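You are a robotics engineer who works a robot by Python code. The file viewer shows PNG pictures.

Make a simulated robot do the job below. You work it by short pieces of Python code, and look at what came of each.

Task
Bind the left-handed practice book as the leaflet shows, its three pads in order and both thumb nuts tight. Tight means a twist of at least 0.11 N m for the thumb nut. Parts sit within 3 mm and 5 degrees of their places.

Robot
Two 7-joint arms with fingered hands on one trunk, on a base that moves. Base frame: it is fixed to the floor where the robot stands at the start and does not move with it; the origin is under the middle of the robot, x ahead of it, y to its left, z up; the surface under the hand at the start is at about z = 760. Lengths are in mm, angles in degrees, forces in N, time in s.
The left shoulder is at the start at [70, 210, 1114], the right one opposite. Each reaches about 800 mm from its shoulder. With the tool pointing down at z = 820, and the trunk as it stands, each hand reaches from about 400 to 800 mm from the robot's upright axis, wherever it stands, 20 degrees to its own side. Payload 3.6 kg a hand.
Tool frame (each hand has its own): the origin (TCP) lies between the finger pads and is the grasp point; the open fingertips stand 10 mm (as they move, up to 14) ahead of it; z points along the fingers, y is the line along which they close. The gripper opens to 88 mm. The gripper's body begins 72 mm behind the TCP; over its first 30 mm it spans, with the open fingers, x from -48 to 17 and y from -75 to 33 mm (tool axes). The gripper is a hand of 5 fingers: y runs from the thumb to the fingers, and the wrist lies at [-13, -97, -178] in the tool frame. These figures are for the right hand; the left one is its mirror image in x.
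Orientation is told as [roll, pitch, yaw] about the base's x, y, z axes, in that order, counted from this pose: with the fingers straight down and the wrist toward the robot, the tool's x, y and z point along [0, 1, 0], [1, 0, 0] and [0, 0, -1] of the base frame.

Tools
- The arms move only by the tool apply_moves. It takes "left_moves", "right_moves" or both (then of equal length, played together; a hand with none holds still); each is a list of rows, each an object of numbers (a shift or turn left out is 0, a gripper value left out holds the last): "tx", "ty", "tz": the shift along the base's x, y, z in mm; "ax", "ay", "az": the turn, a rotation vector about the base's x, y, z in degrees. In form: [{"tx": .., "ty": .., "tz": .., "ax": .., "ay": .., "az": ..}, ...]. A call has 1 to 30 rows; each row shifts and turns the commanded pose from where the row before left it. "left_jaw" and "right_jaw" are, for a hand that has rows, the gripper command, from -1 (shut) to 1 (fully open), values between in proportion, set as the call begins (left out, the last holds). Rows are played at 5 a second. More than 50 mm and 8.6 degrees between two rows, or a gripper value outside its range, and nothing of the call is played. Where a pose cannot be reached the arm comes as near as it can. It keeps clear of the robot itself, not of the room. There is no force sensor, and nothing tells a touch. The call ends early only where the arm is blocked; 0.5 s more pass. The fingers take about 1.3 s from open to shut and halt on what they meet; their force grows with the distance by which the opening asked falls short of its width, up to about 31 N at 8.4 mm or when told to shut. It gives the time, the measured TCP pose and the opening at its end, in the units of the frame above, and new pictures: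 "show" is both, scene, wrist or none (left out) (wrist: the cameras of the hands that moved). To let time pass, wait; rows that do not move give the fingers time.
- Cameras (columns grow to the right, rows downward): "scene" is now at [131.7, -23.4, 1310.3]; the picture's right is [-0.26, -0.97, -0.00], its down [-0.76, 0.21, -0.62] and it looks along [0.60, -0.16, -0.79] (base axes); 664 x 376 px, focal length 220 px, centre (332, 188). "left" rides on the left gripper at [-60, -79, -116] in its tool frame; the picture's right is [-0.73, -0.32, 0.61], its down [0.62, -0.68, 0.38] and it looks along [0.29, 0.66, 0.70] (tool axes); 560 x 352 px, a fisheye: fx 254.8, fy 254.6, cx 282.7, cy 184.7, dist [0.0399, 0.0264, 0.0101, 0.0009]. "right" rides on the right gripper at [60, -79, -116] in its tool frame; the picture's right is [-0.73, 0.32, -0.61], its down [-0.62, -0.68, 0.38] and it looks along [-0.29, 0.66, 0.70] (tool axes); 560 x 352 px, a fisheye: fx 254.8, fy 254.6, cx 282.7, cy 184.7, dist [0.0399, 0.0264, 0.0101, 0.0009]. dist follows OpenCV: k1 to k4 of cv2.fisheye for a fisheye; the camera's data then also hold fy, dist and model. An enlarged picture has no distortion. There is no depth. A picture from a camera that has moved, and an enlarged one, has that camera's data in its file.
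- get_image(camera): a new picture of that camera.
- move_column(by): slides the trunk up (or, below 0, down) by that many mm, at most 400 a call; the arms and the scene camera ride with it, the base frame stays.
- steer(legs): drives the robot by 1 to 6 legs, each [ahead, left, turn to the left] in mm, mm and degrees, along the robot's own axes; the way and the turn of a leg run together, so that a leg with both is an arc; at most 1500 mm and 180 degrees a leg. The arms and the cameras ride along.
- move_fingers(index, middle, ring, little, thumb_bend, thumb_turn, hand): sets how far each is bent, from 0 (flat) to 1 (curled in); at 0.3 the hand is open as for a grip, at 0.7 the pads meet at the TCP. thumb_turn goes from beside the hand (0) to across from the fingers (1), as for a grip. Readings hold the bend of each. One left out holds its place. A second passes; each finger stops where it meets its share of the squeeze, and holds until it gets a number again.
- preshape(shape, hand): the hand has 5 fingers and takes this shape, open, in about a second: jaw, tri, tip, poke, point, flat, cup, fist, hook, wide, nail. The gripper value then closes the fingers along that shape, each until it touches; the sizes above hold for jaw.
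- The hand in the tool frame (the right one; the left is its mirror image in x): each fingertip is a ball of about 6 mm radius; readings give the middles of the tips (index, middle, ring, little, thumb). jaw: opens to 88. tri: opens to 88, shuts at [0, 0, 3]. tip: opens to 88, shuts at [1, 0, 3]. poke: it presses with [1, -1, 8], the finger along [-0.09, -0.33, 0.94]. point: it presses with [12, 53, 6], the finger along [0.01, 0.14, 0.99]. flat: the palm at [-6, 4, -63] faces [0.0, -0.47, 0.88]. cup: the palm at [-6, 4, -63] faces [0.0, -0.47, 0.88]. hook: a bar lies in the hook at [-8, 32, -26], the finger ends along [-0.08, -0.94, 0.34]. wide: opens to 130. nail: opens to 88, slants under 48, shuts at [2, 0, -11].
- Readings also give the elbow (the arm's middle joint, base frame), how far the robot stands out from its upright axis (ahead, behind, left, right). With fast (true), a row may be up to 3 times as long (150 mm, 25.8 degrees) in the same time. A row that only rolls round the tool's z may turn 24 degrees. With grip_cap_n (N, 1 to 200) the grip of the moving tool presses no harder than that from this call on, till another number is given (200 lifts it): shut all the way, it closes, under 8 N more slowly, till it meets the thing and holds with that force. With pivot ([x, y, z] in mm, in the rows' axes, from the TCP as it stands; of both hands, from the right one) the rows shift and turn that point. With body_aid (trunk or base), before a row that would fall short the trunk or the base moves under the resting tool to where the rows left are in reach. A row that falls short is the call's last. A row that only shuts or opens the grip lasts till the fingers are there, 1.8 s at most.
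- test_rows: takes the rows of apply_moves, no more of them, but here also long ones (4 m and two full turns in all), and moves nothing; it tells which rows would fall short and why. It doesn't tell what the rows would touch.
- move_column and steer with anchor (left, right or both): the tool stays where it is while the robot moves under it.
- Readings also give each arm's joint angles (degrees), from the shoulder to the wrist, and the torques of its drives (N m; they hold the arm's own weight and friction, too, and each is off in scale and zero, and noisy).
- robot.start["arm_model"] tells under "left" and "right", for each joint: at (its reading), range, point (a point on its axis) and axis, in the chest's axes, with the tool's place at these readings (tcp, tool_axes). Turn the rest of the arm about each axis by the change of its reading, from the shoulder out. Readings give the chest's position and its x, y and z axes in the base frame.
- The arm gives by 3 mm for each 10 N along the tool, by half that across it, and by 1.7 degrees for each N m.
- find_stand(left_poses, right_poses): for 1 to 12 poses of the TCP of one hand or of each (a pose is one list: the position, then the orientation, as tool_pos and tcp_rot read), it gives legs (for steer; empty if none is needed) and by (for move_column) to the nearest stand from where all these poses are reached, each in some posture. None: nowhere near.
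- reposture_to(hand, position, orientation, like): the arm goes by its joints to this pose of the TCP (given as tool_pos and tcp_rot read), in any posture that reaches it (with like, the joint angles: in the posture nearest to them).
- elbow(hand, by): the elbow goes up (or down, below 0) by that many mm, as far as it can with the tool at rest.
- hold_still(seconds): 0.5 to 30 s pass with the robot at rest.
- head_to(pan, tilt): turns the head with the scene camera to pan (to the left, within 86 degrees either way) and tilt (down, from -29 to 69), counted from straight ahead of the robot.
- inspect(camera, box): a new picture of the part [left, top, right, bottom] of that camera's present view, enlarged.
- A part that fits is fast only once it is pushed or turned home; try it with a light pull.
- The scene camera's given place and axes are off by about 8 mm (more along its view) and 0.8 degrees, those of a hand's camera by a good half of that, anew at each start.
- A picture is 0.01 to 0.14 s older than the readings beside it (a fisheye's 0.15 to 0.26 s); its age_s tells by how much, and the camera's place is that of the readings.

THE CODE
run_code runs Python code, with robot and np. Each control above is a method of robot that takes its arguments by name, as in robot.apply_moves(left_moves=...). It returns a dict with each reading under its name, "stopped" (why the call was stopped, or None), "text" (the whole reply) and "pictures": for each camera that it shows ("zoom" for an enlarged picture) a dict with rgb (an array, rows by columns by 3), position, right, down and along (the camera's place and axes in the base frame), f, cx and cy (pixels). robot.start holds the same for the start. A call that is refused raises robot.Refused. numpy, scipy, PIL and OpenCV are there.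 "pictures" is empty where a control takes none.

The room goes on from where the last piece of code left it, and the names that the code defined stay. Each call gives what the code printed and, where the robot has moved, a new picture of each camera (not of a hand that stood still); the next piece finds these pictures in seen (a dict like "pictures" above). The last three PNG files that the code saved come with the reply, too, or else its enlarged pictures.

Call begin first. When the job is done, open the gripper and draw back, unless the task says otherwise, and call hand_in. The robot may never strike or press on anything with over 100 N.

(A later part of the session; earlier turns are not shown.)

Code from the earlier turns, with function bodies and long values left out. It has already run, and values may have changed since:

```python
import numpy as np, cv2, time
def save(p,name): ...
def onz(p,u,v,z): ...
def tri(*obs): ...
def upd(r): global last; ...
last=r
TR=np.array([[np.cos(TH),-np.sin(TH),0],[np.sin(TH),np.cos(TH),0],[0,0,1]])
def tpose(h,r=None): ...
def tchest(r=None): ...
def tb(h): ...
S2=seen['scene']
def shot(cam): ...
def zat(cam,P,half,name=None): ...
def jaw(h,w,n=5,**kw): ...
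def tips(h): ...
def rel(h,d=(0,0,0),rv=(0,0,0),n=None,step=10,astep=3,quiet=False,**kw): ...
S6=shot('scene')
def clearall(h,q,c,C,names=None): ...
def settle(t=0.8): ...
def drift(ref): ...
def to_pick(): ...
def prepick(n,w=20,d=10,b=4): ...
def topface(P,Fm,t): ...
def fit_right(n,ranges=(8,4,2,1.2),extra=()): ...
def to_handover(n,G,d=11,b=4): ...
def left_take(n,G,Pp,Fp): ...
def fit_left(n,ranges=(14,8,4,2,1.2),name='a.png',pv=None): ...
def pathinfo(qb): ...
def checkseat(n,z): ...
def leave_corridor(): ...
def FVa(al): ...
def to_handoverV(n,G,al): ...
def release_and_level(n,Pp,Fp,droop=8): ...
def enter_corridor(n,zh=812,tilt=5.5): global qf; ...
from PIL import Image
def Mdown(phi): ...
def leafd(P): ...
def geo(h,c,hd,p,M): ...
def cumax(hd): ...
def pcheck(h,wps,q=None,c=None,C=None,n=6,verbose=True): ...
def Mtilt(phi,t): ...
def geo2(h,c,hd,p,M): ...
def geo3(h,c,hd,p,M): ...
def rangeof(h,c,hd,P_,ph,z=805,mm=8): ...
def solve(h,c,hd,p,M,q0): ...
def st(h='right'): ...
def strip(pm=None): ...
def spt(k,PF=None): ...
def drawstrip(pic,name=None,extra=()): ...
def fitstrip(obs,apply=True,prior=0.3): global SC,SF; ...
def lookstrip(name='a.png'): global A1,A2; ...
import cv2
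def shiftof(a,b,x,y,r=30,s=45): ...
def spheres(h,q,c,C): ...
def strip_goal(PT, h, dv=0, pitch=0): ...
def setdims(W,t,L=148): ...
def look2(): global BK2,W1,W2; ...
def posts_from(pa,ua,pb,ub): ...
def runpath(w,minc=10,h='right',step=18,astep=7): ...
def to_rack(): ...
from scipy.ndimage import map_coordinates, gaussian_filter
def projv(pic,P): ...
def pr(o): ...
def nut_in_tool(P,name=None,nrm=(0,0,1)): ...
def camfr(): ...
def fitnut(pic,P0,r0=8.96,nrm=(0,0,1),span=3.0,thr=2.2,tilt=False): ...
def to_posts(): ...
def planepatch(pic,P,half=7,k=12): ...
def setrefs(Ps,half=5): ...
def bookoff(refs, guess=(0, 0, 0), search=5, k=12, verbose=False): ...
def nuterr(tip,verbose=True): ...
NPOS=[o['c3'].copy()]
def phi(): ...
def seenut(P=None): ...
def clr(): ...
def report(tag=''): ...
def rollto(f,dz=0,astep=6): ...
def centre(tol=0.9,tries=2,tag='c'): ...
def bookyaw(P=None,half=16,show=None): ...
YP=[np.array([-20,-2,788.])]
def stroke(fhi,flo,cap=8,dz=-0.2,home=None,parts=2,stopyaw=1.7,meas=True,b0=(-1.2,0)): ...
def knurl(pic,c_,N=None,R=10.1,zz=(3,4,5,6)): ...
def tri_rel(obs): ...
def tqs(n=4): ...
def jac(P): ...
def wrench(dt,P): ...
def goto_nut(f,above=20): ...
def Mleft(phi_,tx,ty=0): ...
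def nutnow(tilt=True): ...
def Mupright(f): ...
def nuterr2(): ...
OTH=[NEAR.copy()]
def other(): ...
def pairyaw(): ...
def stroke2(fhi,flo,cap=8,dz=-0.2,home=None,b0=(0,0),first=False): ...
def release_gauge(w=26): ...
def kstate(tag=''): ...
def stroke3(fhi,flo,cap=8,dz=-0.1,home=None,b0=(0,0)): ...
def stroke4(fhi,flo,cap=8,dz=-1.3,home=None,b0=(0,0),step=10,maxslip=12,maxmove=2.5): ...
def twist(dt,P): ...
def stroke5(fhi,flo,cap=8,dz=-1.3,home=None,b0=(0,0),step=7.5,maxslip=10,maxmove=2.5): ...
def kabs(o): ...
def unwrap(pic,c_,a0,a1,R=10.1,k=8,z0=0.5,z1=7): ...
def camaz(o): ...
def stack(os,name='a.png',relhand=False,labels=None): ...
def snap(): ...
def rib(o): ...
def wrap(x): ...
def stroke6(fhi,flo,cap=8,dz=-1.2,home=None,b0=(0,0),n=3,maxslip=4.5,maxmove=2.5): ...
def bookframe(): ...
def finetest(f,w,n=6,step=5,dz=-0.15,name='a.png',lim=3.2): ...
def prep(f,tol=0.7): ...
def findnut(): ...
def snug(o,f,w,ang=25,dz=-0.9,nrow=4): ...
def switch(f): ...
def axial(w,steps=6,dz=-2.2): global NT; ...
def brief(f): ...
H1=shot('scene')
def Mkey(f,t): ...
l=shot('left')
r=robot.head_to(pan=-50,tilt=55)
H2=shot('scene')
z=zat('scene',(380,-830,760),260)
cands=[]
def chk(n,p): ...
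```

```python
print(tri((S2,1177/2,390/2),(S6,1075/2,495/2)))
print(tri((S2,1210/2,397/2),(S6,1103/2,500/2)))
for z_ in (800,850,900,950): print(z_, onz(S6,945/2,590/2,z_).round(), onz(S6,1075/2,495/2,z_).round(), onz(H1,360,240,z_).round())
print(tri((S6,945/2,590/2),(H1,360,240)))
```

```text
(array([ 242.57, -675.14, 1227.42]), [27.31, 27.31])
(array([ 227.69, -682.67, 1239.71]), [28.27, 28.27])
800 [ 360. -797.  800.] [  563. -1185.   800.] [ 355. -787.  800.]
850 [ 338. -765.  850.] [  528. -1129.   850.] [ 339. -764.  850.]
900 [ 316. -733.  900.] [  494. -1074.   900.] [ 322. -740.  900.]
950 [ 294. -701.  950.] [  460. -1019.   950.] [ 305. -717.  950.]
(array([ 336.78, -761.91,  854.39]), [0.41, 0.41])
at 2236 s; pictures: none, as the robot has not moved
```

```python
r=robot.head_to(pan=-40,tilt=50); upd(r)
runpath([(np.array([665,-580,860]),Mkey(40,30))],minc=25,step=10,astep=5)
print(clearall('right',np.array(last['right_joint angles']),*tchest()))
runpath([(np.array([655,-580,855]),Mkey(25,60))],minc=25,step=10,astep=5)
print(clearall('right',np.array(last['right_joint angles']),*tchest()))
```

```text
right T [ 663.93 -580.24  860.9 ] z [-0.32  0.38 -0.87] y [0.76 0.65 0.  ] w 32.7 q [76.5, 58.1, -100.7, 75.2, 136.5, -38.4, -27.2] elb [ 415. -846. 1130.] chest [  52. -478. 1176.] (45, 'wall', 'hand')
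{'leaf': (62, 'cam'), 'pads': (549, 'fing'), 'wall': (45, 'hand'), 'lwall': (940, 'fing')}
right T [ 654.34 -579.67  855.3 ] z [-0.37  0.79 -0.5 ] y [ 0.91  0.42 -0.01] w 32.7 q [44.8, 56.9, -65.2, 67.5, 151.3, -45.2, -27.0] elb [ 379. -851. 1051.] chest [  52. -478. 1177.] (60, 'wall', 'hand')
{'leaf': (104, 'cam'), 'pads': (554, 'fing'), 'wall': (60, 'hand'), 'lwall': (947, 'fing')}
at 2242 s; pictures: scene, right
```

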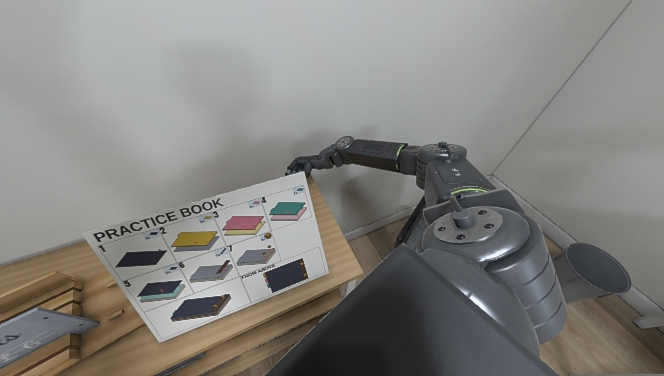

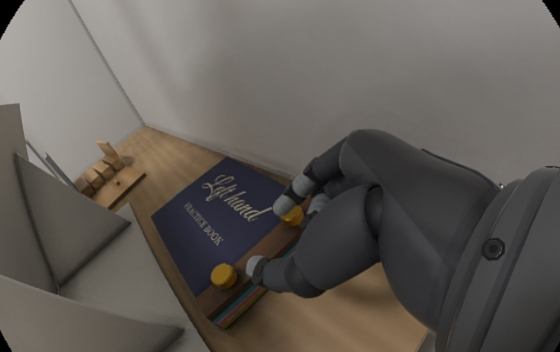

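```python
FARN=NPOS[0].copy(); NEARN=OTH[0].copy()
NPOS[0]=NEARN.copy(); OTH[0]=FARN.copy()
KT=60; KZ=801.0
def keypose(nut,f,dz=0,dh=0,t=None):
    M=Mkey(f,KT if t is None else t)
    h=np.array([-np.sin(np.radians(f)),np.cos(np.radians(f)),0])
    return np.array([nut[0],nut[1],KZ+dz])-3*M[:,2]+dh*h, M
for f in (35,25,10,0):
    print(f,pcheck('right',[keypose(NEARN,25,25),keypose(NEARN,f)],verbose=False))
runpath([keypose(NEARN,25,25)],minc=20,step=10,astep=5)
settle(0.5)
o=seenut(); print(o['c'],o['c3'],o['n'],o['r'])
z=zat('right',NEARN+np.array([8,-10,10]),45); save(z,'z.png')
```

```text
35 (62, 0.0019206018291510294, array([ 43.37,  46.98, -66.97,  59.47, 149.33, -51.23, -34.76]))
25 (62, 0.0008788194962039035, array([ 38.08,  52.08, -64.91,  70.94, 151.7 , -36.53, -32.06]))
10 (46, 0.0013400210544076004, array([ 29.77,  56.53, -60.69,  84.72, 154.98, -14.94, -30.21]))
0 (29, 0.0023676442618539646, array([ 23.6 ,  57.17, -56.4 ,  92.1 , 155.37,  -0.92, -28.93]))
right T [ 619.59 -531.83  827.2 ] z [-0.37  0.78 -0.5 ] y [ 0.91  0.42 -0.01] w 32.7 q [36.0, 54.5, -59.3, 76.9, 143.6, -35.9, -23.3] elb [ 364. -848. 1021.] chest [  51. -477. 1176.] (32, 'table', 'fing')
[ 617.63 -528.85  808.33] [ 617.7  -528.64  808.06] 80 8.941339913668136
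at 2244 s; pictures: scene, right, z.png
```

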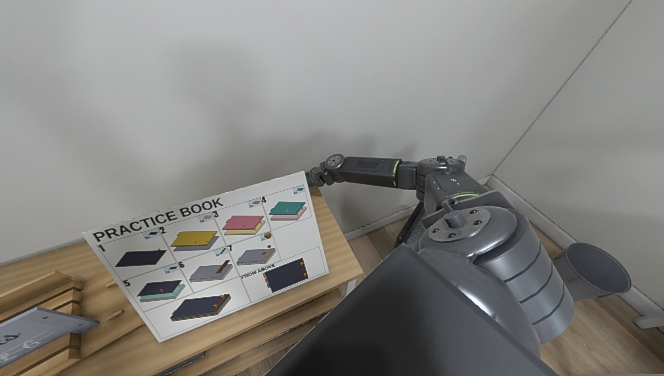

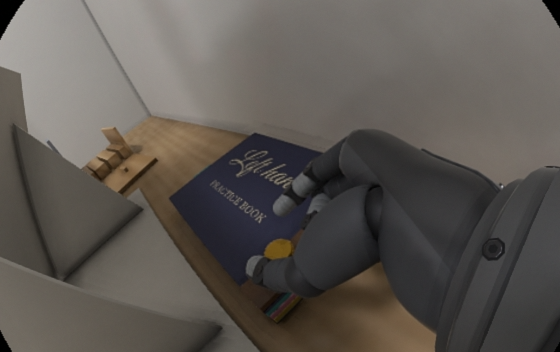

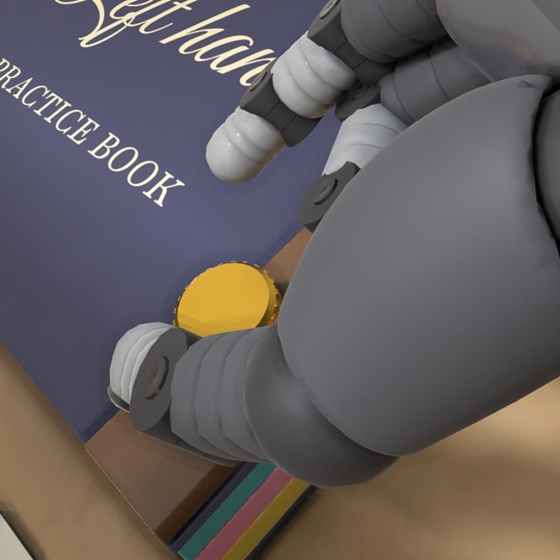

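```python
def intool(pic,u,v,xt):
    p,M=tpose('right')
    P1=onz(pic,u,v,700.); c0=np.array(pic['position'])
    a=M.T@(c0-p); d=M.T@(P1-c0)
    return a+d*(xt-a[0])/d[0]
for nm,uv,xt in (('mid DIP',(322,190),-1.5),('mid DIP front',(300,215),-7.5),('mid top',(345,115),-7.5),('index tip',(235,155),0),('index DIP',(257,88),6),('index PIP',(330,10),7),('thumb tip',(140,360),0),('thumb IP',(160,375),8)):
    t_=intool(z,*uv,xt); print(nm,t_.round(1),'height %.1f horiz %.1f'%(t_[0]*0.866-t_[2]*0.5+1.5,t_[0]*.5+t_[2]*.866-2.6))
```

```text
mid DIP [ -1.5   2.1 -27.1] height 13.8 horiz -26.8
mid DIP front [ -7.5   6.1 -14. ] height 2.0 horiz -18.5
mid top [ -7.5  27.6 -17.6] height 3.8 horiz -21.6
index tip [ 0.  20.5  2.2] height 0.4 horiz -0.7
index DIP [ 6.  28.  -7.7] height 10.5 horiz -6.3
index PIP [  7.   37.8 -24.8] height 19.9 horiz -20.6
thumb tip [  0.  -21.7   5. ] height -1.0 horiz 1.7
thumb IP [  8.  -32.6 -19.2] height 18.0 horiz -15.2
at 2244 s; pictures: none, as the robot has not moved
```

```python
NPOS[0]=np.array([617.9,-528.8,808.0])
runpath([keypose(NPOS[0],20,14)],minc=20,step=6,astep=3); settle(0.5)
T0=tqs(2).mean(0)
for dz in (9,5,2,0):
    p,M=keypose(NPOS[0],20,dz)
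    pc,Mc=tpose('right')
    rel('right',p-pc,n=1,quiet=True); settle(0.5)
    T=np.array(last['right_joint torques'])
    print(dz,tpose('right')[0].round(1),np.round(wrench(T-T0,NPOS[0])[0] if isinstance(wrench(T-T0,NPOS[0]),tuple) else wrench(T-T0,NPOS[0]),2), last['right_fingertips'])
o=seenut(); print(o['c'],o['c3'],o['n'],o['r'])
z=zat('right',NPOS[0],25); save(z,'z.png'); tb('right')
```

```text
right T [ 619.11 -531.3   815.9 ] z [-0.29  0.81 -0.5 ] y [0.94 0.34 0.01] w 32.7 q [31.0, 54.4, -55.4, 79.5, 142.2, -29.8, -22.5] elb [ 352. -854. 1016.] chest [  51. -477. 1176.] (22, 'table', 'fing')
9 [ 620.9 -530.8  811.1] [-0.17 -0.37  0.3  -0.03 -0.01 -0.05] [[-0.3, 23.2, 3.2], [-7.7, -2.8, -39.9], [-20.2, -6.1, -47.1], [-31.2, -6.2, -52.2], [0.8, -22.7, 2.1]]
5 [ 618.2 -531.5  808.3] [-0.36 -0.47  0.36 -0.01 -0.01 -0.03] [[-0.3, 23.2, 3.2], [-7.7, -2.8, -39.9], [-20.2, -6.1, -47.1], [-31.2, -6.2, -52.2], [0.8, -22.7, 2.1]]
2 [ 616.8 -529.1  804.2] [-0.62 -0.36  0.37 -0.02 -0.03 -0.07] [[-0.3, 23.2, 3.2], [-7.7, -2.8, -39.9], [-20.2, -6.1, -47.1], [-31.2, -6.2, -52.2], [0.8, -22.7, 2.1]]
0 [ 619.8 -531.7  802.2] [-0.33 -0.02  0.07  0.   -0.02 -0.06] [[-0.3, 23.2, 3.2], [-7.7, -2.8, -39.9], [-20.2, -6.1, -47.1], [-31.2, -6.2, -52.2], [0.8, -22.7, 2.1]]
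[ 616.17 -529.41  808.  ] [ 616.67 -528.31  806.84] 115 8.859605929205218
right T [ 619.78 -531.7   802.2 ] z [-0.29  0.81 -0.5 ] y [0.94 0.34 0.01] w 32.7 q [29.7, 52.5, -54.1, 76.8, 142.5, -31.1, -24.7] elb [ 353. -846. 1006.] chest [  51. -477. 1176.] (9, 'table', 'fing')
at 2250 s; pictures: scene, right, z.png
```

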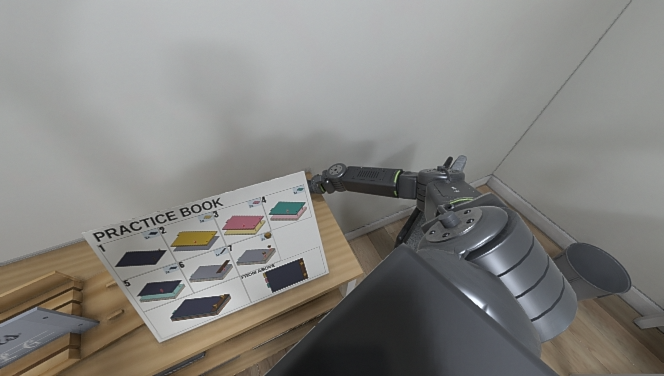

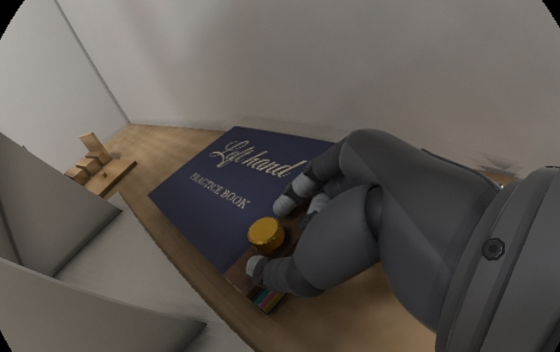

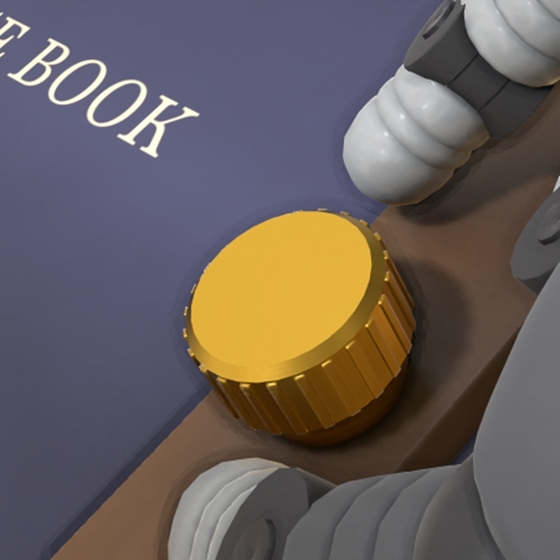

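```python
print(YP)
KN=np.array([0.,-0.7,5.3])  # nut axis rel. to ball mid: along y, along h ; top above ball centre
def koff(o):
    p,M=tpose('right'); b=p+3*M[:,2]
    f=np.radians(phi()); y=np.array([np.cos(f),np.sin(f),0]); h=np.array([-np.sin(f),np.cos(f),0])
    d=o['c3']-b
    return np.array([d@y,d@h,d[2]]),y,h
def kcentre(tol=0.8,tries=4,verbose=True):
    for i in range(tries+1):
        o=seenut()
        if o['n']<35: raise Exception('nut not seen')
        k,y,h=koff(o); e=k-KN
        if np.abs(e).max()>8: raise Exception('far off %s'%e)
        NPOS[0]=o['c3'].copy()
        if verbose: print('off',k.round(1),o['n'])
        if np.abs(e[:2]).max()<tol and abs(e[2])<1.3 or i==tries: break
        g=0.75
        rel('right',g*(e[0]*y+e[1]*h+np.array([0,0,e[2]])),n=2,quiet=True); settle(0.5)
    o['f']=phi()
    return o
o0=kcentre()
print(rib(o0), bookyaw())
T0=tqs(2).mean(0)
os_=[o0]
for w in (18,15,12):
    jaw('right',w,n=4,grip_cap_n=200); settle(0.5)
    o=snap(); os_.append(o)
    print(w,koff(o)[0].round(1),o['c3'].round(1),o['n'],rib(o),wrench(np.array(last['right_joint torques'])-T0,NPOS[0]).round(2))
save(o['pic'],'z.png')
```

```text
[array([-20.,  -2., 788.])]
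off [-1.8  1.7  6.1] 115
off [0.3 1.1 5.5] 117
off [-0.8 -0.4  6. ] 115
off [-0.1 -2.2  6.7] 117
off [0.8 0.1 4.1] 114
(np.float64(5.207376932227555), np.float64(8.390246723697821)) 7.6
right width 21.6 [[-0.2, 15.6, 2.6], [-6.8, -2.4, -45.0], [-21.2, -5.1, -51.1], [-30.9, -5.8, -55.5], [-0.3, -14.8, 0.7]]
Traceback (most recent call last):
  File "code252", line 28, in <module>
    print(w,koff(o)[0].round(1),o['c3'].round(1),o['n'],rib(o),wrench(np.array(last['right_joint torques'])-T0,NPOS[0]).round(2))
                                                               ^^^^^^^^^^^^^^^^^^^^^^^^^^^^^^^^^^^^^^^^^^^^^^^^^^^^^^^^^^^^^^
AttributeError: 'tuple' object has no attribute 'round'. Did you mean: 'count'?
at 2259 s; pictures: scene, right, 4001_zoom.png, 4002_zoom.png, 4008_zoom.png
```

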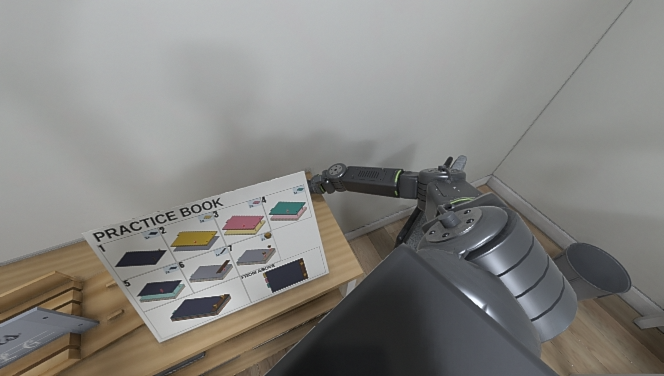

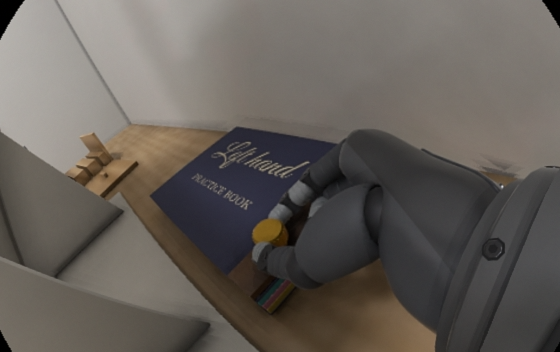

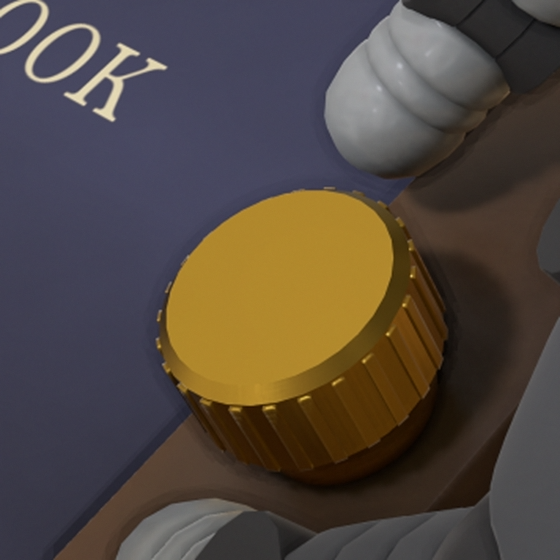

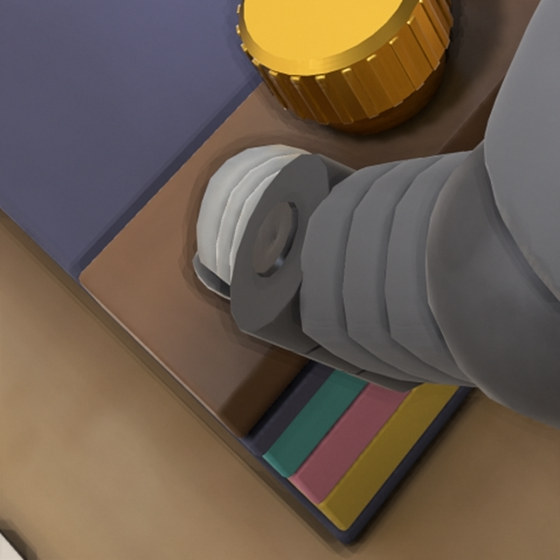

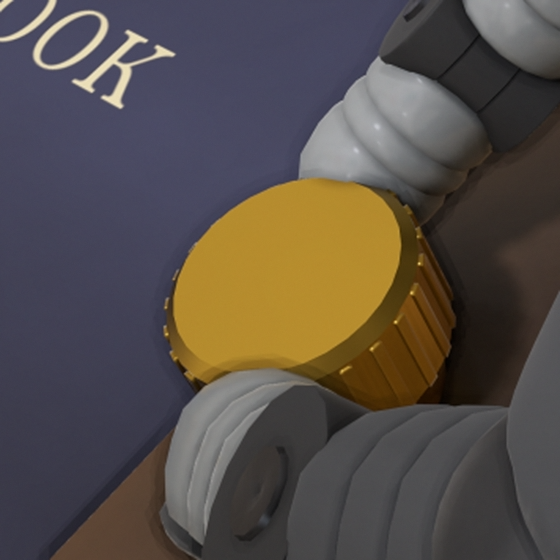

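```python
def patch(pic,P,half=50,k=4,z=786.):
    g=np.arange(-half,half,1/k)
    U,V=np.meshgrid(P[0]+g,P[1]+g,indexing='ij')
    uv=np.array(projv(pic,np.c_[U.ravel(),V.ravel(),np.full(U.size,z)])).reshape(U.shape+(2,)).astype(np.float32)
    im=cv2.remap(pic['rgb'],uv[...,0],uv[...,1],cv2.INTER_LINEAR)
    return im
TXT=np.array([645.,-455.,786.])
def txt():
    pic=zat('right',TXT,62); im=patch(pic,TXT).astype(np.float32)
    g=im[...,0]/(im[...,2]+1e-3)   # cream on blue
    return im,np.clip((im[...,1]-cv2.GaussianBlur(im[...,1],(0,0),12))/30,-1,2).astype(np.float32)
im0,g0=txt(); Image.fromarray(im0.astype(np.uint8)).save('a.png')
jaw('right',26,n=3)
KN=np.array([0.,-0.7,5.5])
o0=kcentre(tol=0.9,tries=3)
print(rib(o0))
T0=tqs(2).mean(0)
os_=[o0]
def W(): return wrench(np.array(last['right_joint torques'])-T0,NPOS[0])[0].round(2)
for w in (17,14,11):
    jaw('right',w,n=4,grip_cap_n=200); settle(0.5)
    o=snap(); os_.append(o)
    print(w,koff(o)[0].round(1),o['c3'].round(1),o['n'],rib(o),W())
save(o['pic'],'z.png')
```

```text
right width 24.0 [[0.1, 20.0, 2.7], [-7.3, -4.1, -40.1], [-21.3, -5.8, -46.4], [-31.3, -6.6, -51.7], [-0.6, -19.5, 3.5]]
off [0.7 0.  4.2] 113
off [-0.3 -1.   5. ] 114
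(np.float64(5.181034440403978), np.float64(8.412745857200177))
right width 20.1 [[-0.6, 13.7, 1.6], [-6.8, -1.8, -49.7], [-20.3, -4.5, -54.2], [-29.7, -5.2, -59.8], [-0.7, -13.2, 1.9]]
17 [-0.1 -1.2  5. ] [ 616.7 -528.7  807.6] 103 (np.float64(8.887562619194291), np.float64(0.5548582764069927)) [-0.01 -0.15  0.12 -0.02 -0.09 -0.21]
right width 15.7 [[0.0, 13.8, 3.5], [-6.8, -1.8, -49.7], [-21.6, -3.9, -55.0], [-30.7, -5.2, -59.2], [-0.7, -13.2, 1.9]]
14 [ 0.1 -0.7  4.7] [ 616.9 -528.6  807.2] 98 (np.float64(5.89818750434685), np.float64(0.6995549704967591)) [ 0.3   1.   -0.53 -0.02 -0.03 -0.15]
right width 15.8 [[2.8, 12.6, 3.2], [-6.8, -1.8, -49.7], [-21.6, -3.9, -55.0], [-30.7, -5.2, -59.2], [0.2, -13.1, 1.5]]
11 [ 0.5 -0.6  4.2] [ 616.7 -529.   807.5] 88 (np.float64(6.232871744979128), np.float64(1.9329249561375188)) [ 0.46  0.63 -0.72  0.01 -0.02 -0.13]
at 2269 s; pictures: scene, right, a.png, z.png
```

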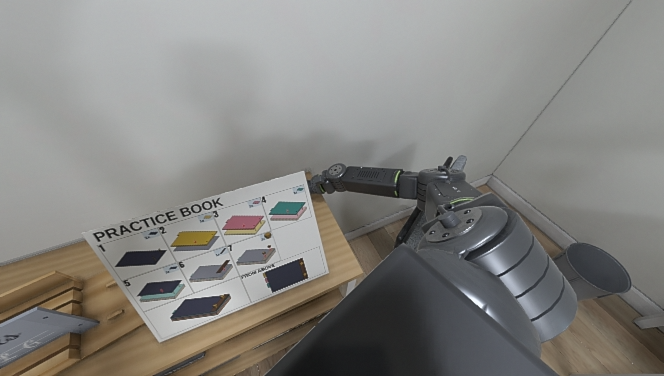

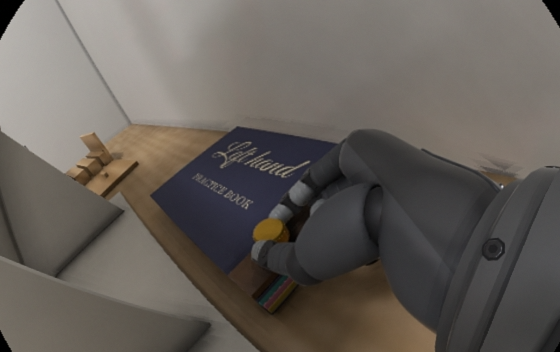

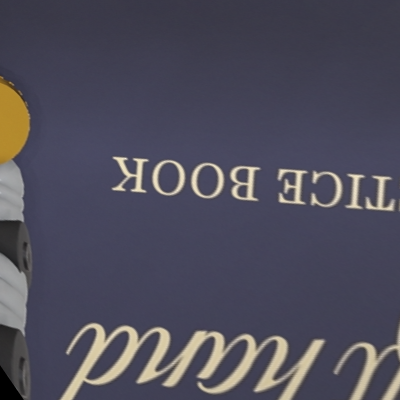

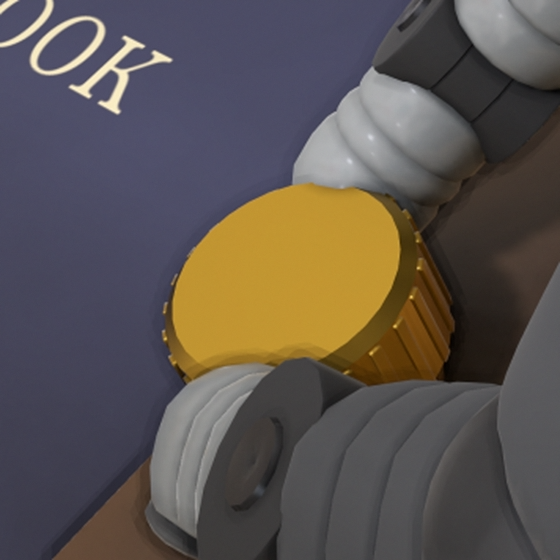

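```python
jaw('right',26,n=3)
rel('right',(0,0,0),(0,0,25-phi()),n=2,quiet=True); settle(0.5)
KN=np.array([0.,0.2,6.6])
o0=kcentre(tol=0.7,tries=4)
print(rib(o0),phi(),W())
T0=tqs(2).mean(0)
os_=[o0]
for w in (14,10):
    jaw('right',w,n=4,grip_cap_n=200); settle(0.5)
    o=snap(); os_.append(o)
    print(w,koff(o)[0].round(1),o['c3'].round(1),o['n'],rib(o),W())
save(o['pic'],'z.png')
```

```text
right width 25.3 [[0.4, 18.3, 2.3], [-7.2, -3.2, -40.0], [-21.4, -5.1, -48.2], [-29.6, -6.9, -52.1], [0.6, -20.8, 2.9]]
off [ 1.5 -1.1  5.2] 117
off [-0.  -0.1  7.3] 115
(np.float64(5.423628021468741), np.float64(8.454281497575002)) 24.8 [ 0.66  0.33 -0.02  0.03  0.04  0.13]
right width 15.8 [[0.6, 13.5, 2.9], [-7.2, -1.5, -49.4], [-20.9, -5.1, -53.4], [-31.3, -3.6, -58.9], [0.9, -13.8, 2.0]]
14 [-1.2  0.3  6.9] [ 617.4 -528.3  807.4] 111 (np.float64(5.312053315189968), np.float64(4.806308037788341)) [ 0.25  0.22 -0.4   0.04  0.05  0.13]
right width 16.3 [[0.9, 12.5, 2.7], [-6.9, -0.9, -50.5], [-21.4, -3.5, -55.3], [-31.0, -5.1, -60.1], [0.1, -13.6, 2.6]]
10 [-1.2  1.8  6.7] [ 616.8 -527.2  807.1] 116 (np.float64(4.9065647594814985), np.float64(5.241879818607993)) [-0.88  0.71  0.9  -0.03 -0.06 -0.13]
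at 2279 s; pictures: scene, right, z.png
```

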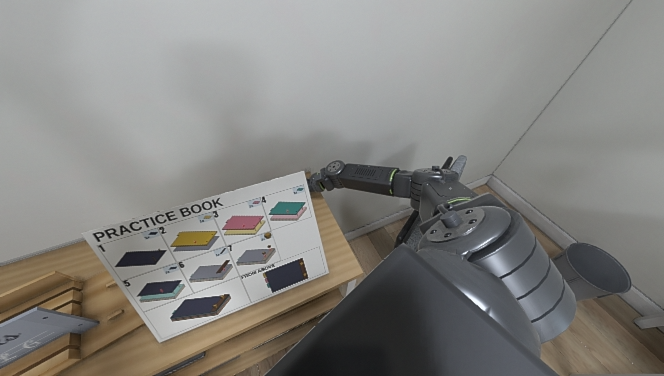

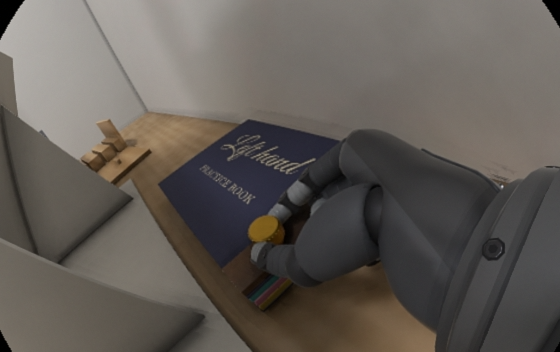

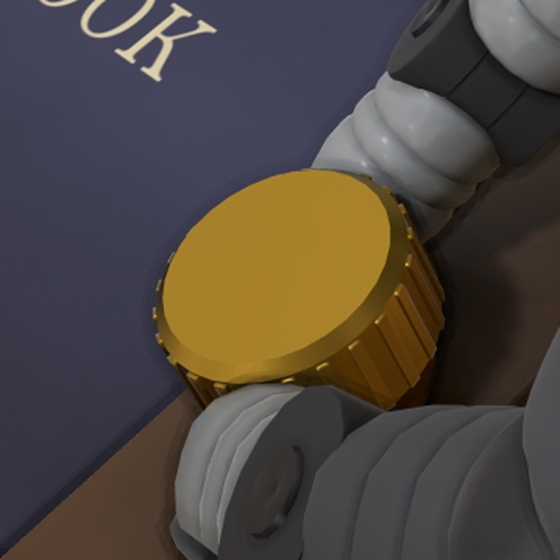

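```python
def tyaw(show=None):
    nut=NPOS[0] if NPOS[0][0]<OTH[0][0] else OTH[0]
    y0=np.radians(YW[0]); eu=np.array([np.cos(y0),np.sin(y0),0]); ev=np.array([-np.sin(y0),np.cos(y0),0])
    P=np.array([nut[0],nut[1],786.])+TOFF[0]*eu+TOFF[1]*ev
    pic=zat('right',P,56); k=4; half=48
    im=patch(pic,P,half,k).astype(np.float32)
    g=np.arange(-half,half,1/k); U,V=np.meshgrid(g,g,indexing='ij')
    a_=U*eu[0]+V*eu[1]; b_=U*ev[0]+V*ev[1]
    mk=(np.abs(a_)<11)&(np.abs(b_)<44)
    s=np.clip(im[...,1]-cv2.GaussianBlur(im[...,1],(0,0),10)-10,0,None)*mk*((im[...,0]>im[...,2]*0.95))
    angs=YW[0]+np.arange(-7,7.01,0.1); sc=[]
    uu,vv,ss=U[s>0],V[s>0],s[s>0]
    for a in angs:
        t=uu*np.cos(np.radians(a))+vv*np.sin(np.radians(a))
        hh=np.histogram(t,bins=np.arange(-20,20,0.125),weights=ss)[0]
        sc.append((np.diff(gaussian_filter(hh,2.0))**2).sum())
    sc=gaussian_filter(np.array(sc),2)
    if show: Image.fromarray(np.hstack([im,np.repeat(np.clip(s*3,0,255)[...,None],3,2)]).astype(np.uint8)).save(show)
    YW[0]=float(angs[np.argmax(sc)])
    return round(YW[0],1)
YW=[-4.4]; TOFF=[16.,92.]
jaw('right',26,n=3)
KN=np.array([0.,-1.3,6.5])
o0=kcentre(tol=0.7,tries=4)
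print(rib(o0),phi(),tyaw('a.png'))
```

```text
right width 25.5 [[0.3, 19.7, 3.8], [-7.4, -2.7, -40.1], [-22.2, -5.2, -48.6], [-30.1, -7.1, -52.0], [-0.4, -18.9, 1.7]]
off [-1.2  1.6  6.6] 116
off [ 0.9 -1.9  6. ] 115
off [ 0.1 -0.3  7.2] 114
off [ 0.6 -1.1  6.2] 113
(np.float64(5.046042251262508), np.float64(8.452372731457224)) 24.8 -4.4
at 2284 s; pictures: scene, right, a.png
```

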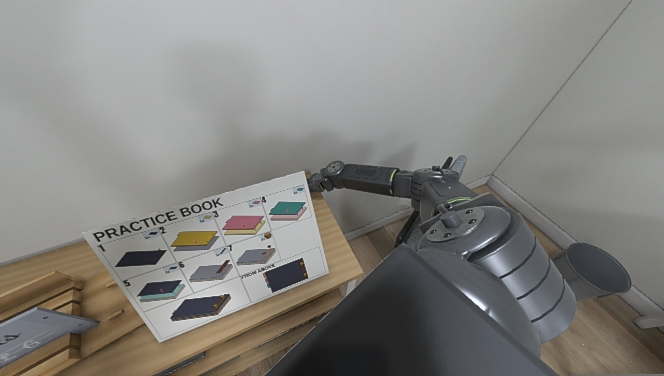

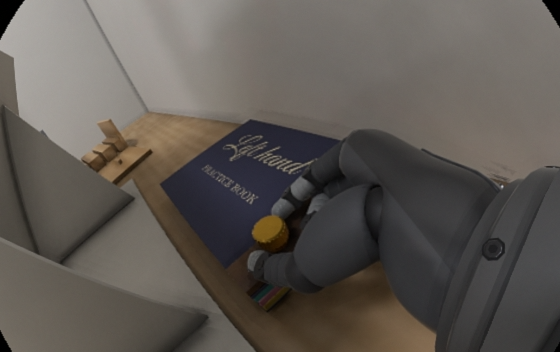

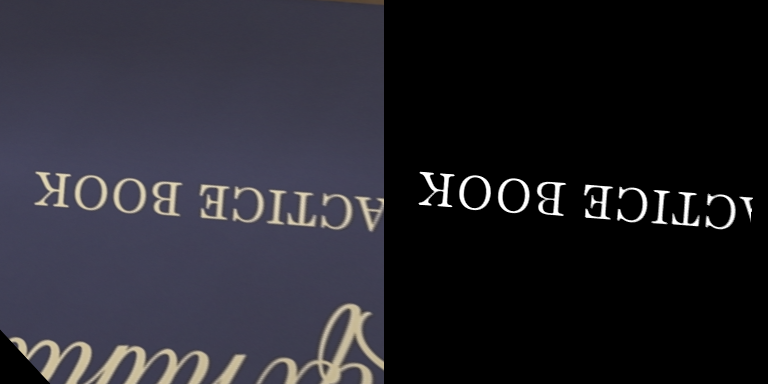

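```python
def ktwist(w,n=4,step=6,lim=3.5,name='a.png',yawall=True,closerows=4):
    global T0
    o0=snap(); y0=tyaw(); r0=rib(o0)[0]; c0=o0['c3'].copy()
    T0=np.array(last['right_joint torques'])
    os_=[o0]; prev=r0; tot=0
    upd(robot.apply_moves(right_moves=[{}]*closerows,right_jaw=w/44-1,grip_cap_n=200))
    for i in range(n+1):
        if i>0:
            p,M=tpose('right'); pv=TR@np.array([NPOS[0][0]-p[0],NPOS[0][1]-p[1],0])
            upd(robot.apply_moves(right_moves=[{'az':-step/2}]*2,pivot=[float(x) for x in pv]))
        o=snap()
        if o['n']<25: print('unseen'); break
        os_.append(o); k=koff(o)[0]; NPOS[0]=o['c3'].copy()
        rb,sg=rib(o); d=(rb-prev+7.5+2)%15-7.5-2; prev=rb; tot+=d
        ft=np.array(last['right_fingertips'])[[0,4]]
        print('phi %.1f'%o['f'],'off',k.round(1),'mv',(o['c3']-c0)[:2].round(1),'nut %.1f (sig %.1f)'%(tot,sg),'book %.1f'%((tyaw()-y0) if (yawall or i==n) else np.nan),'tips',ft.tolist(),'F',W()[:3])
        if abs(k[1])>lim+ (1 if k[1]<0 else 0) or ft[:,0].max()>k[2]-1.0: print('grip drifting'); break
    save(o['pic'],'z.png')
    upd(robot.apply_moves(right_moves=[{}]*3,right_jaw=27/44-1)); settle(0.5)
    o=snap(); os_.append(o); NPOS[0]=o['c3'].copy()
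    rb,sg=rib(o); d=(rb-prev+7.5)%15-7.5; tot+=d
    print('open: nut %.1f (sig %.1f) book %.1f'%(tot,sg,tyaw()-y0),'mv',(o['c3']-c0).round(1))
    stack(os_,name)
    return os_
oo=ktwist(10)
print(clearall('right',np.array(last['right_joint angles']),*tchest())); tb('right')
```

```text
phi 24.9 off [-0.5 -1.   6. ] mv [-0.6  0.1] nut 4.7 (sig 2.0) book -0.1 tips [[1.6, 13.1, 4.1], [0.4, -14.0, 1.5]] F [-2.29 -1.27  0.7 ]
phi 19.0 off [-1.1 -2.8  6.6] mv [-0.2 -0.7] nut -0.6 (sig 5.0) book 0.1 tips [[2.8, 12.2, 3.8], [2.5, -14.5, 1.9]] F [ 0.38 -1.9  -0.41]
Traceback (most recent call last):
  File "code256", line 25, in <module>
    oo=ktwist(10)
  File "code256", line 11, in ktwist
    o=snap()
  File "code217", line 18, in snap
    o=seenut();o['f']=phi();return o
               ~^^^^^
TypeError: 'NoneType' object does not support item assignment
at 2289 s; pictures: scene, right, 4078_zoom.png, 4079_zoom.png, 4082_zoom.png
```

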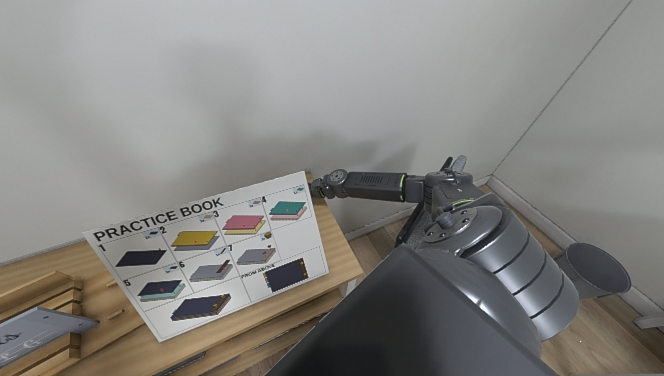

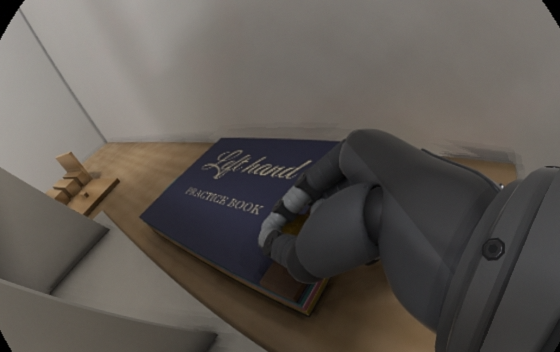

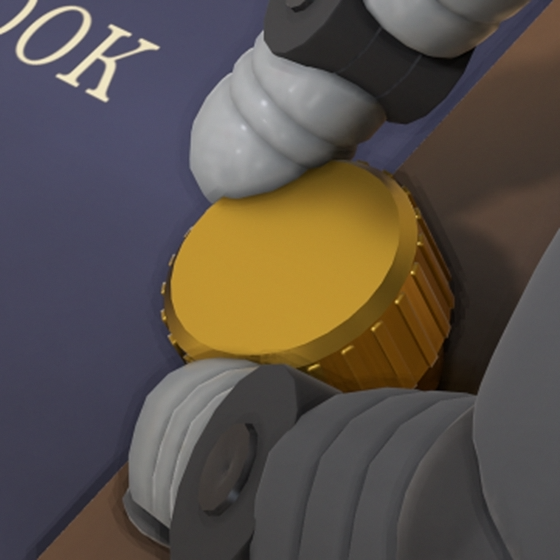

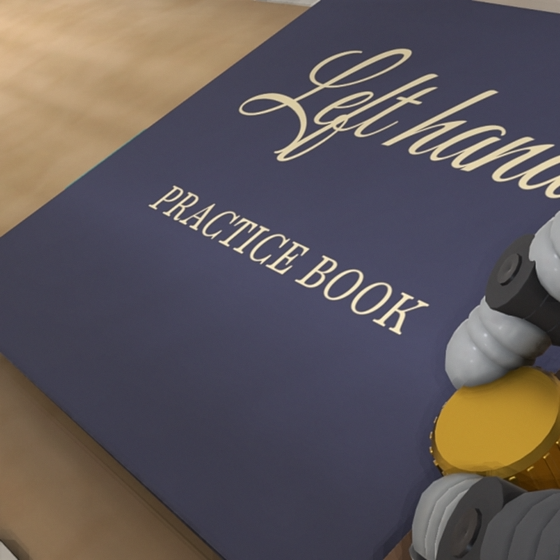

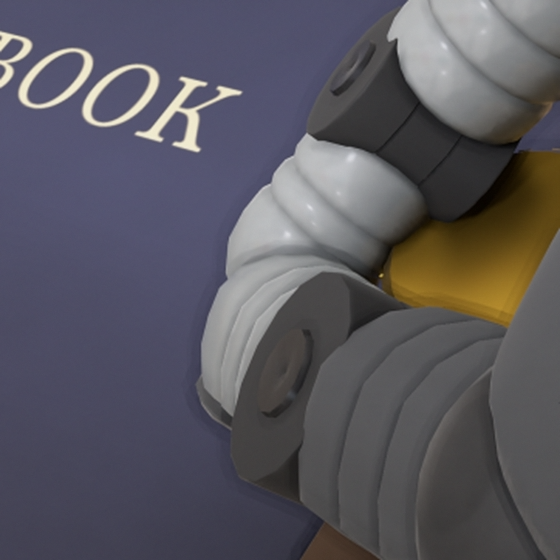

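```python
print(last['right_fingertips'],W())
z=zat('right',NPOS[0]+np.array([0,-8,0]),35); save(z,'a.png')
jaw('right',34,n=5); settle(0.5)
print(W())
z=zat('right',NPOS[0]+np.array([0,-8,0]),35); save(z,'z.png'); tb('right')
```

```text
[[2.2, 5.6, 2.6], [-6.5, -4.1, -44.5], [-21.4, -6.1, -50.6], [-30.5, -7.5, -54.5], [1.2, -5.8, 0.8]] [-2.42  0.48 -2.24 -0.08 -0.07 -0.32]
right width 35.4 [[-0.9, 24.1, 2.4], [-6.8, -2.9, -38.8], [-20.8, -6.1, -46.3], [-30.5, -6.7, -52.8], [-0.3, -24.3, 2.3]]
[-0.58  4.29 -3.73 -0.13 -0.07 -0.39]
right T [ 617.69 -531.31  804.8 ] z [-0.18  0.85 -0.5 ] y [0.98 0.22 0.01] w 35.4 q [25.5, 54.7, -52.6, 84.0, 141.4, -20.0, -20.9] elb [ 335. -860. 1008.] chest [  51. -479. 1176.] (11, 'table', 'fing')
at 2291 s; pictures: scene, right, a.png, z.png
```

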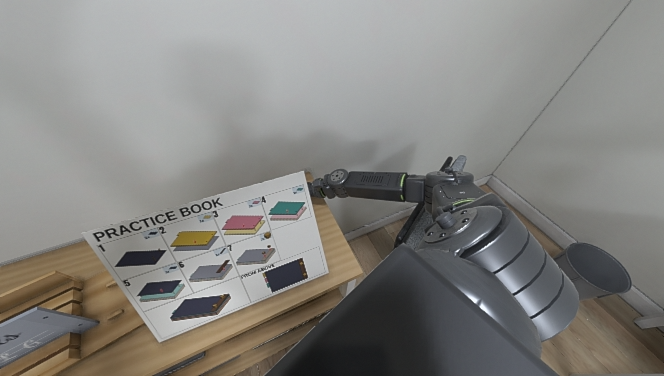

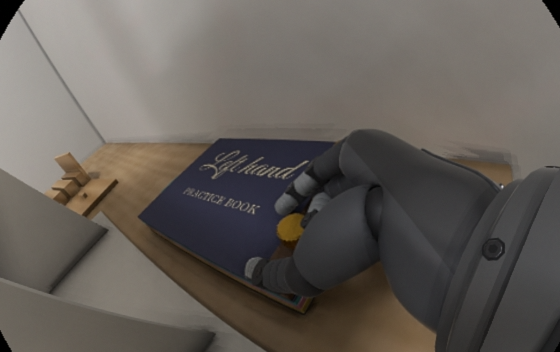

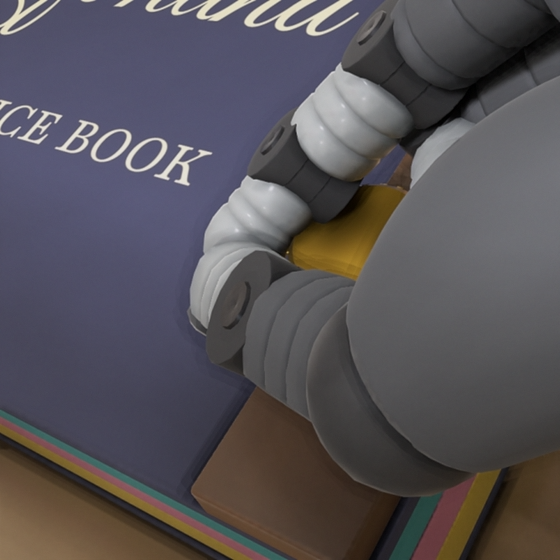

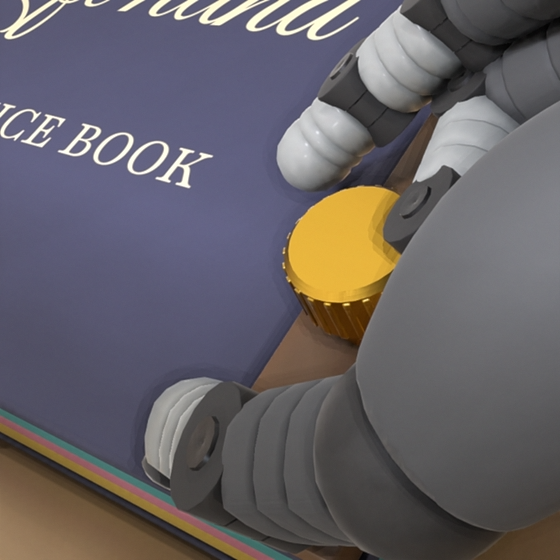

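```python
rel('right',(2,-10,5),n=3,quiet=True); settle(0.5); print(W())
rel('right',(0,-2,8),n=2,quiet=True); settle(0.5); print(W())
pic=shot('right'); save(pic,'r.png')
NPOS[0]=np.array([623.,-540,807.5]); print(findnut(),NPOS,tyaw())
z=zat('right',NPOS[0],30); save(z,'z.png')
```

```text
[-0.66 -0.13 -0.38 -0.13 -0.   -0.16]
[-1.02 -0.68 -0.36 -0.11 -0.04 -0.2 ]
True [array([ 624.33, -542.27,  808.25])] -0.7
at 2294 s; pictures: scene, right, r.png, z.png
```

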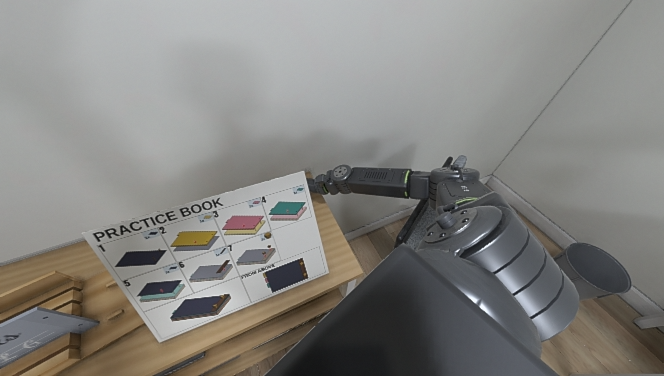

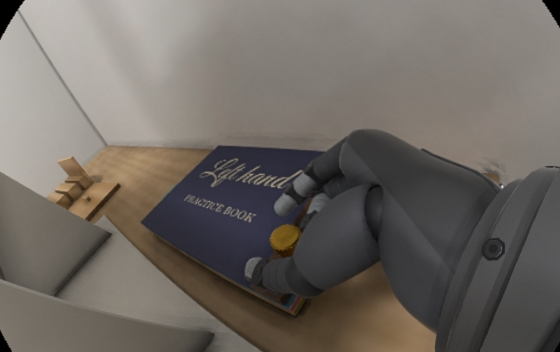

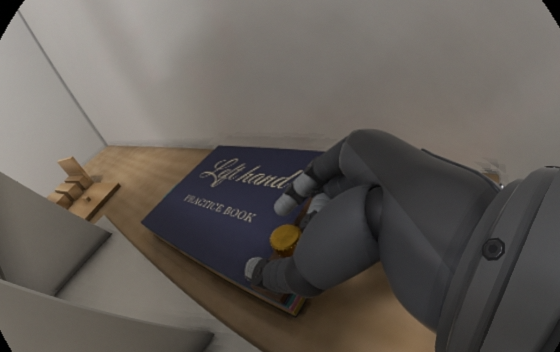

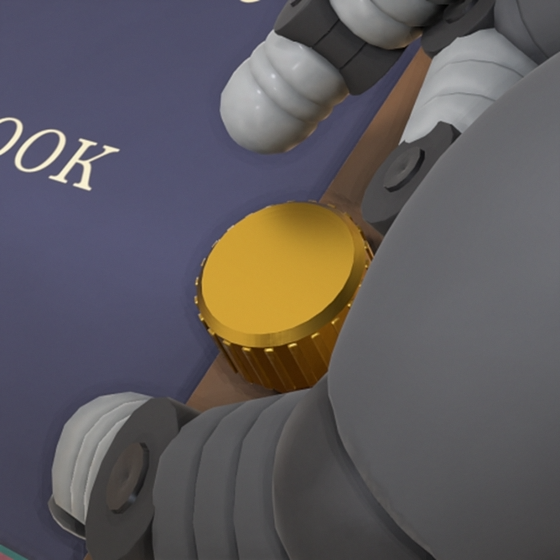

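```python
OTH[0]=NPOS[0]+80*np.array([np.cos(np.radians(-0.7)),np.sin(np.radians(-0.7)),0])
rel('right',(3,-5,25),n=4,quiet=True)
runpath([(np.array([655,-560,850]),Mkey(25,50)),(np.array([660,-545,845]),Mkey(35,27))],minc=20,step=10,astep=5)
upd(robot.preshape(shape='poke',hand='right'))
print(last['right_fingertips'],last['right_bend'],last['right_grip_width'])
print(clearall('right',np.array(last['right_joint angles']),*tchest()))
print(findnut(),other(),NPOS,OTH,pairyaw())
save(shot('right'),'r.png')
```

```text
right T [ 660.45 -543.85  845.1 ] z [-0.26  0.38 -0.89] y [0.82 0.57 0.  ] w 34.7 q [57.8, 56.1, -74.7, 81.9, 102.4, -37.3, -0.8] elb [ 404. -841. 1076.] chest [  51. -476. 1176.] (41, 'leaf', 'cam')
[[2.2, 0.5, 2.8], [-7.4, -3.5, -37.0], [-20.8, -5.7, -40.5], [-32.0, -7.0, -46.9], [10.5, 0.8, -31.4]] [0.7, 0.91, 0.91, 0.92, 1.0, 0.9] 0.0
{'leaf': (41, 'cam'), 'pads': (521, 'fing'), 'wall': (57, 'hand'), 'lwall': (916, 'fing')}
True False [array([ 623.88, -541.4 ,  806.84])] [array([ 704.33, -543.25,  808.25])] -1.3
at 2300 s; pictures: scene, right, r.png
```

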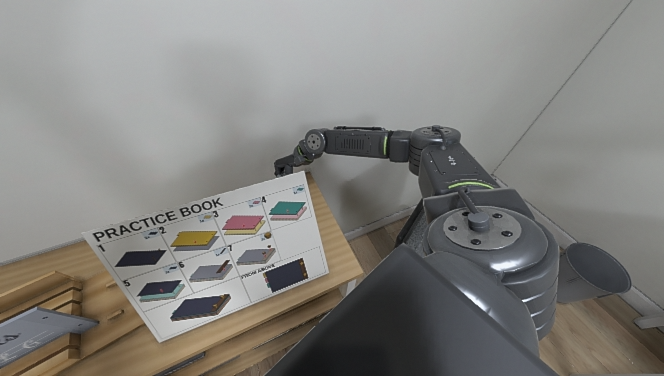

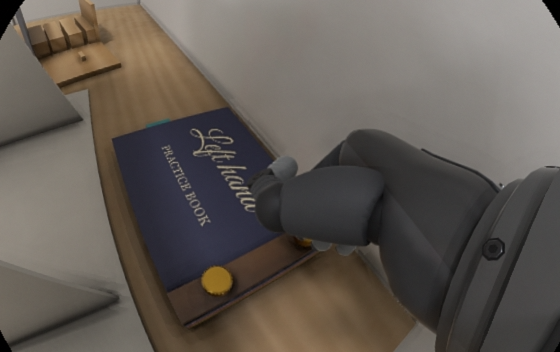

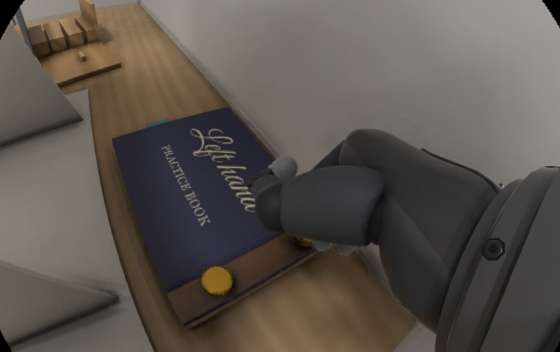

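```python
upd(robot.move_fingers(thumb_bend=0.12,thumb_turn=1.0,hand='right'))
print(last['right_fingertips'],last['right_bend'])
print(np.round(tips('right'),1))
print(findnut(),other(),NPOS,OTH,pairyaw())
save(shot('right'),'r.png')
```

```text
[[1.4, -0.2, 3.2], [-6.6, -3.6, -39.3], [-21.7, -5.9, -46.1], [-30.6, -7.9, -51.2], [1.5, -57.8, -1.9]] [0.71, 0.93, 0.95, 0.95, 0.21, 0.98]
[[ 658.6 -541.8  842.9]
 [ 670.9 -565.5  877.1]
 [ 678.5 -580.4  876.3]
 [ 682.6 -589.9  876.7]
 [ 612.6 -576.4  847.5]]
True False [array([ 623.83, -541.47,  807.04])] [array([ 704.33, -543.25,  808.25])] -1.3
at 2301 s; pictures: scene, right, r.png
```

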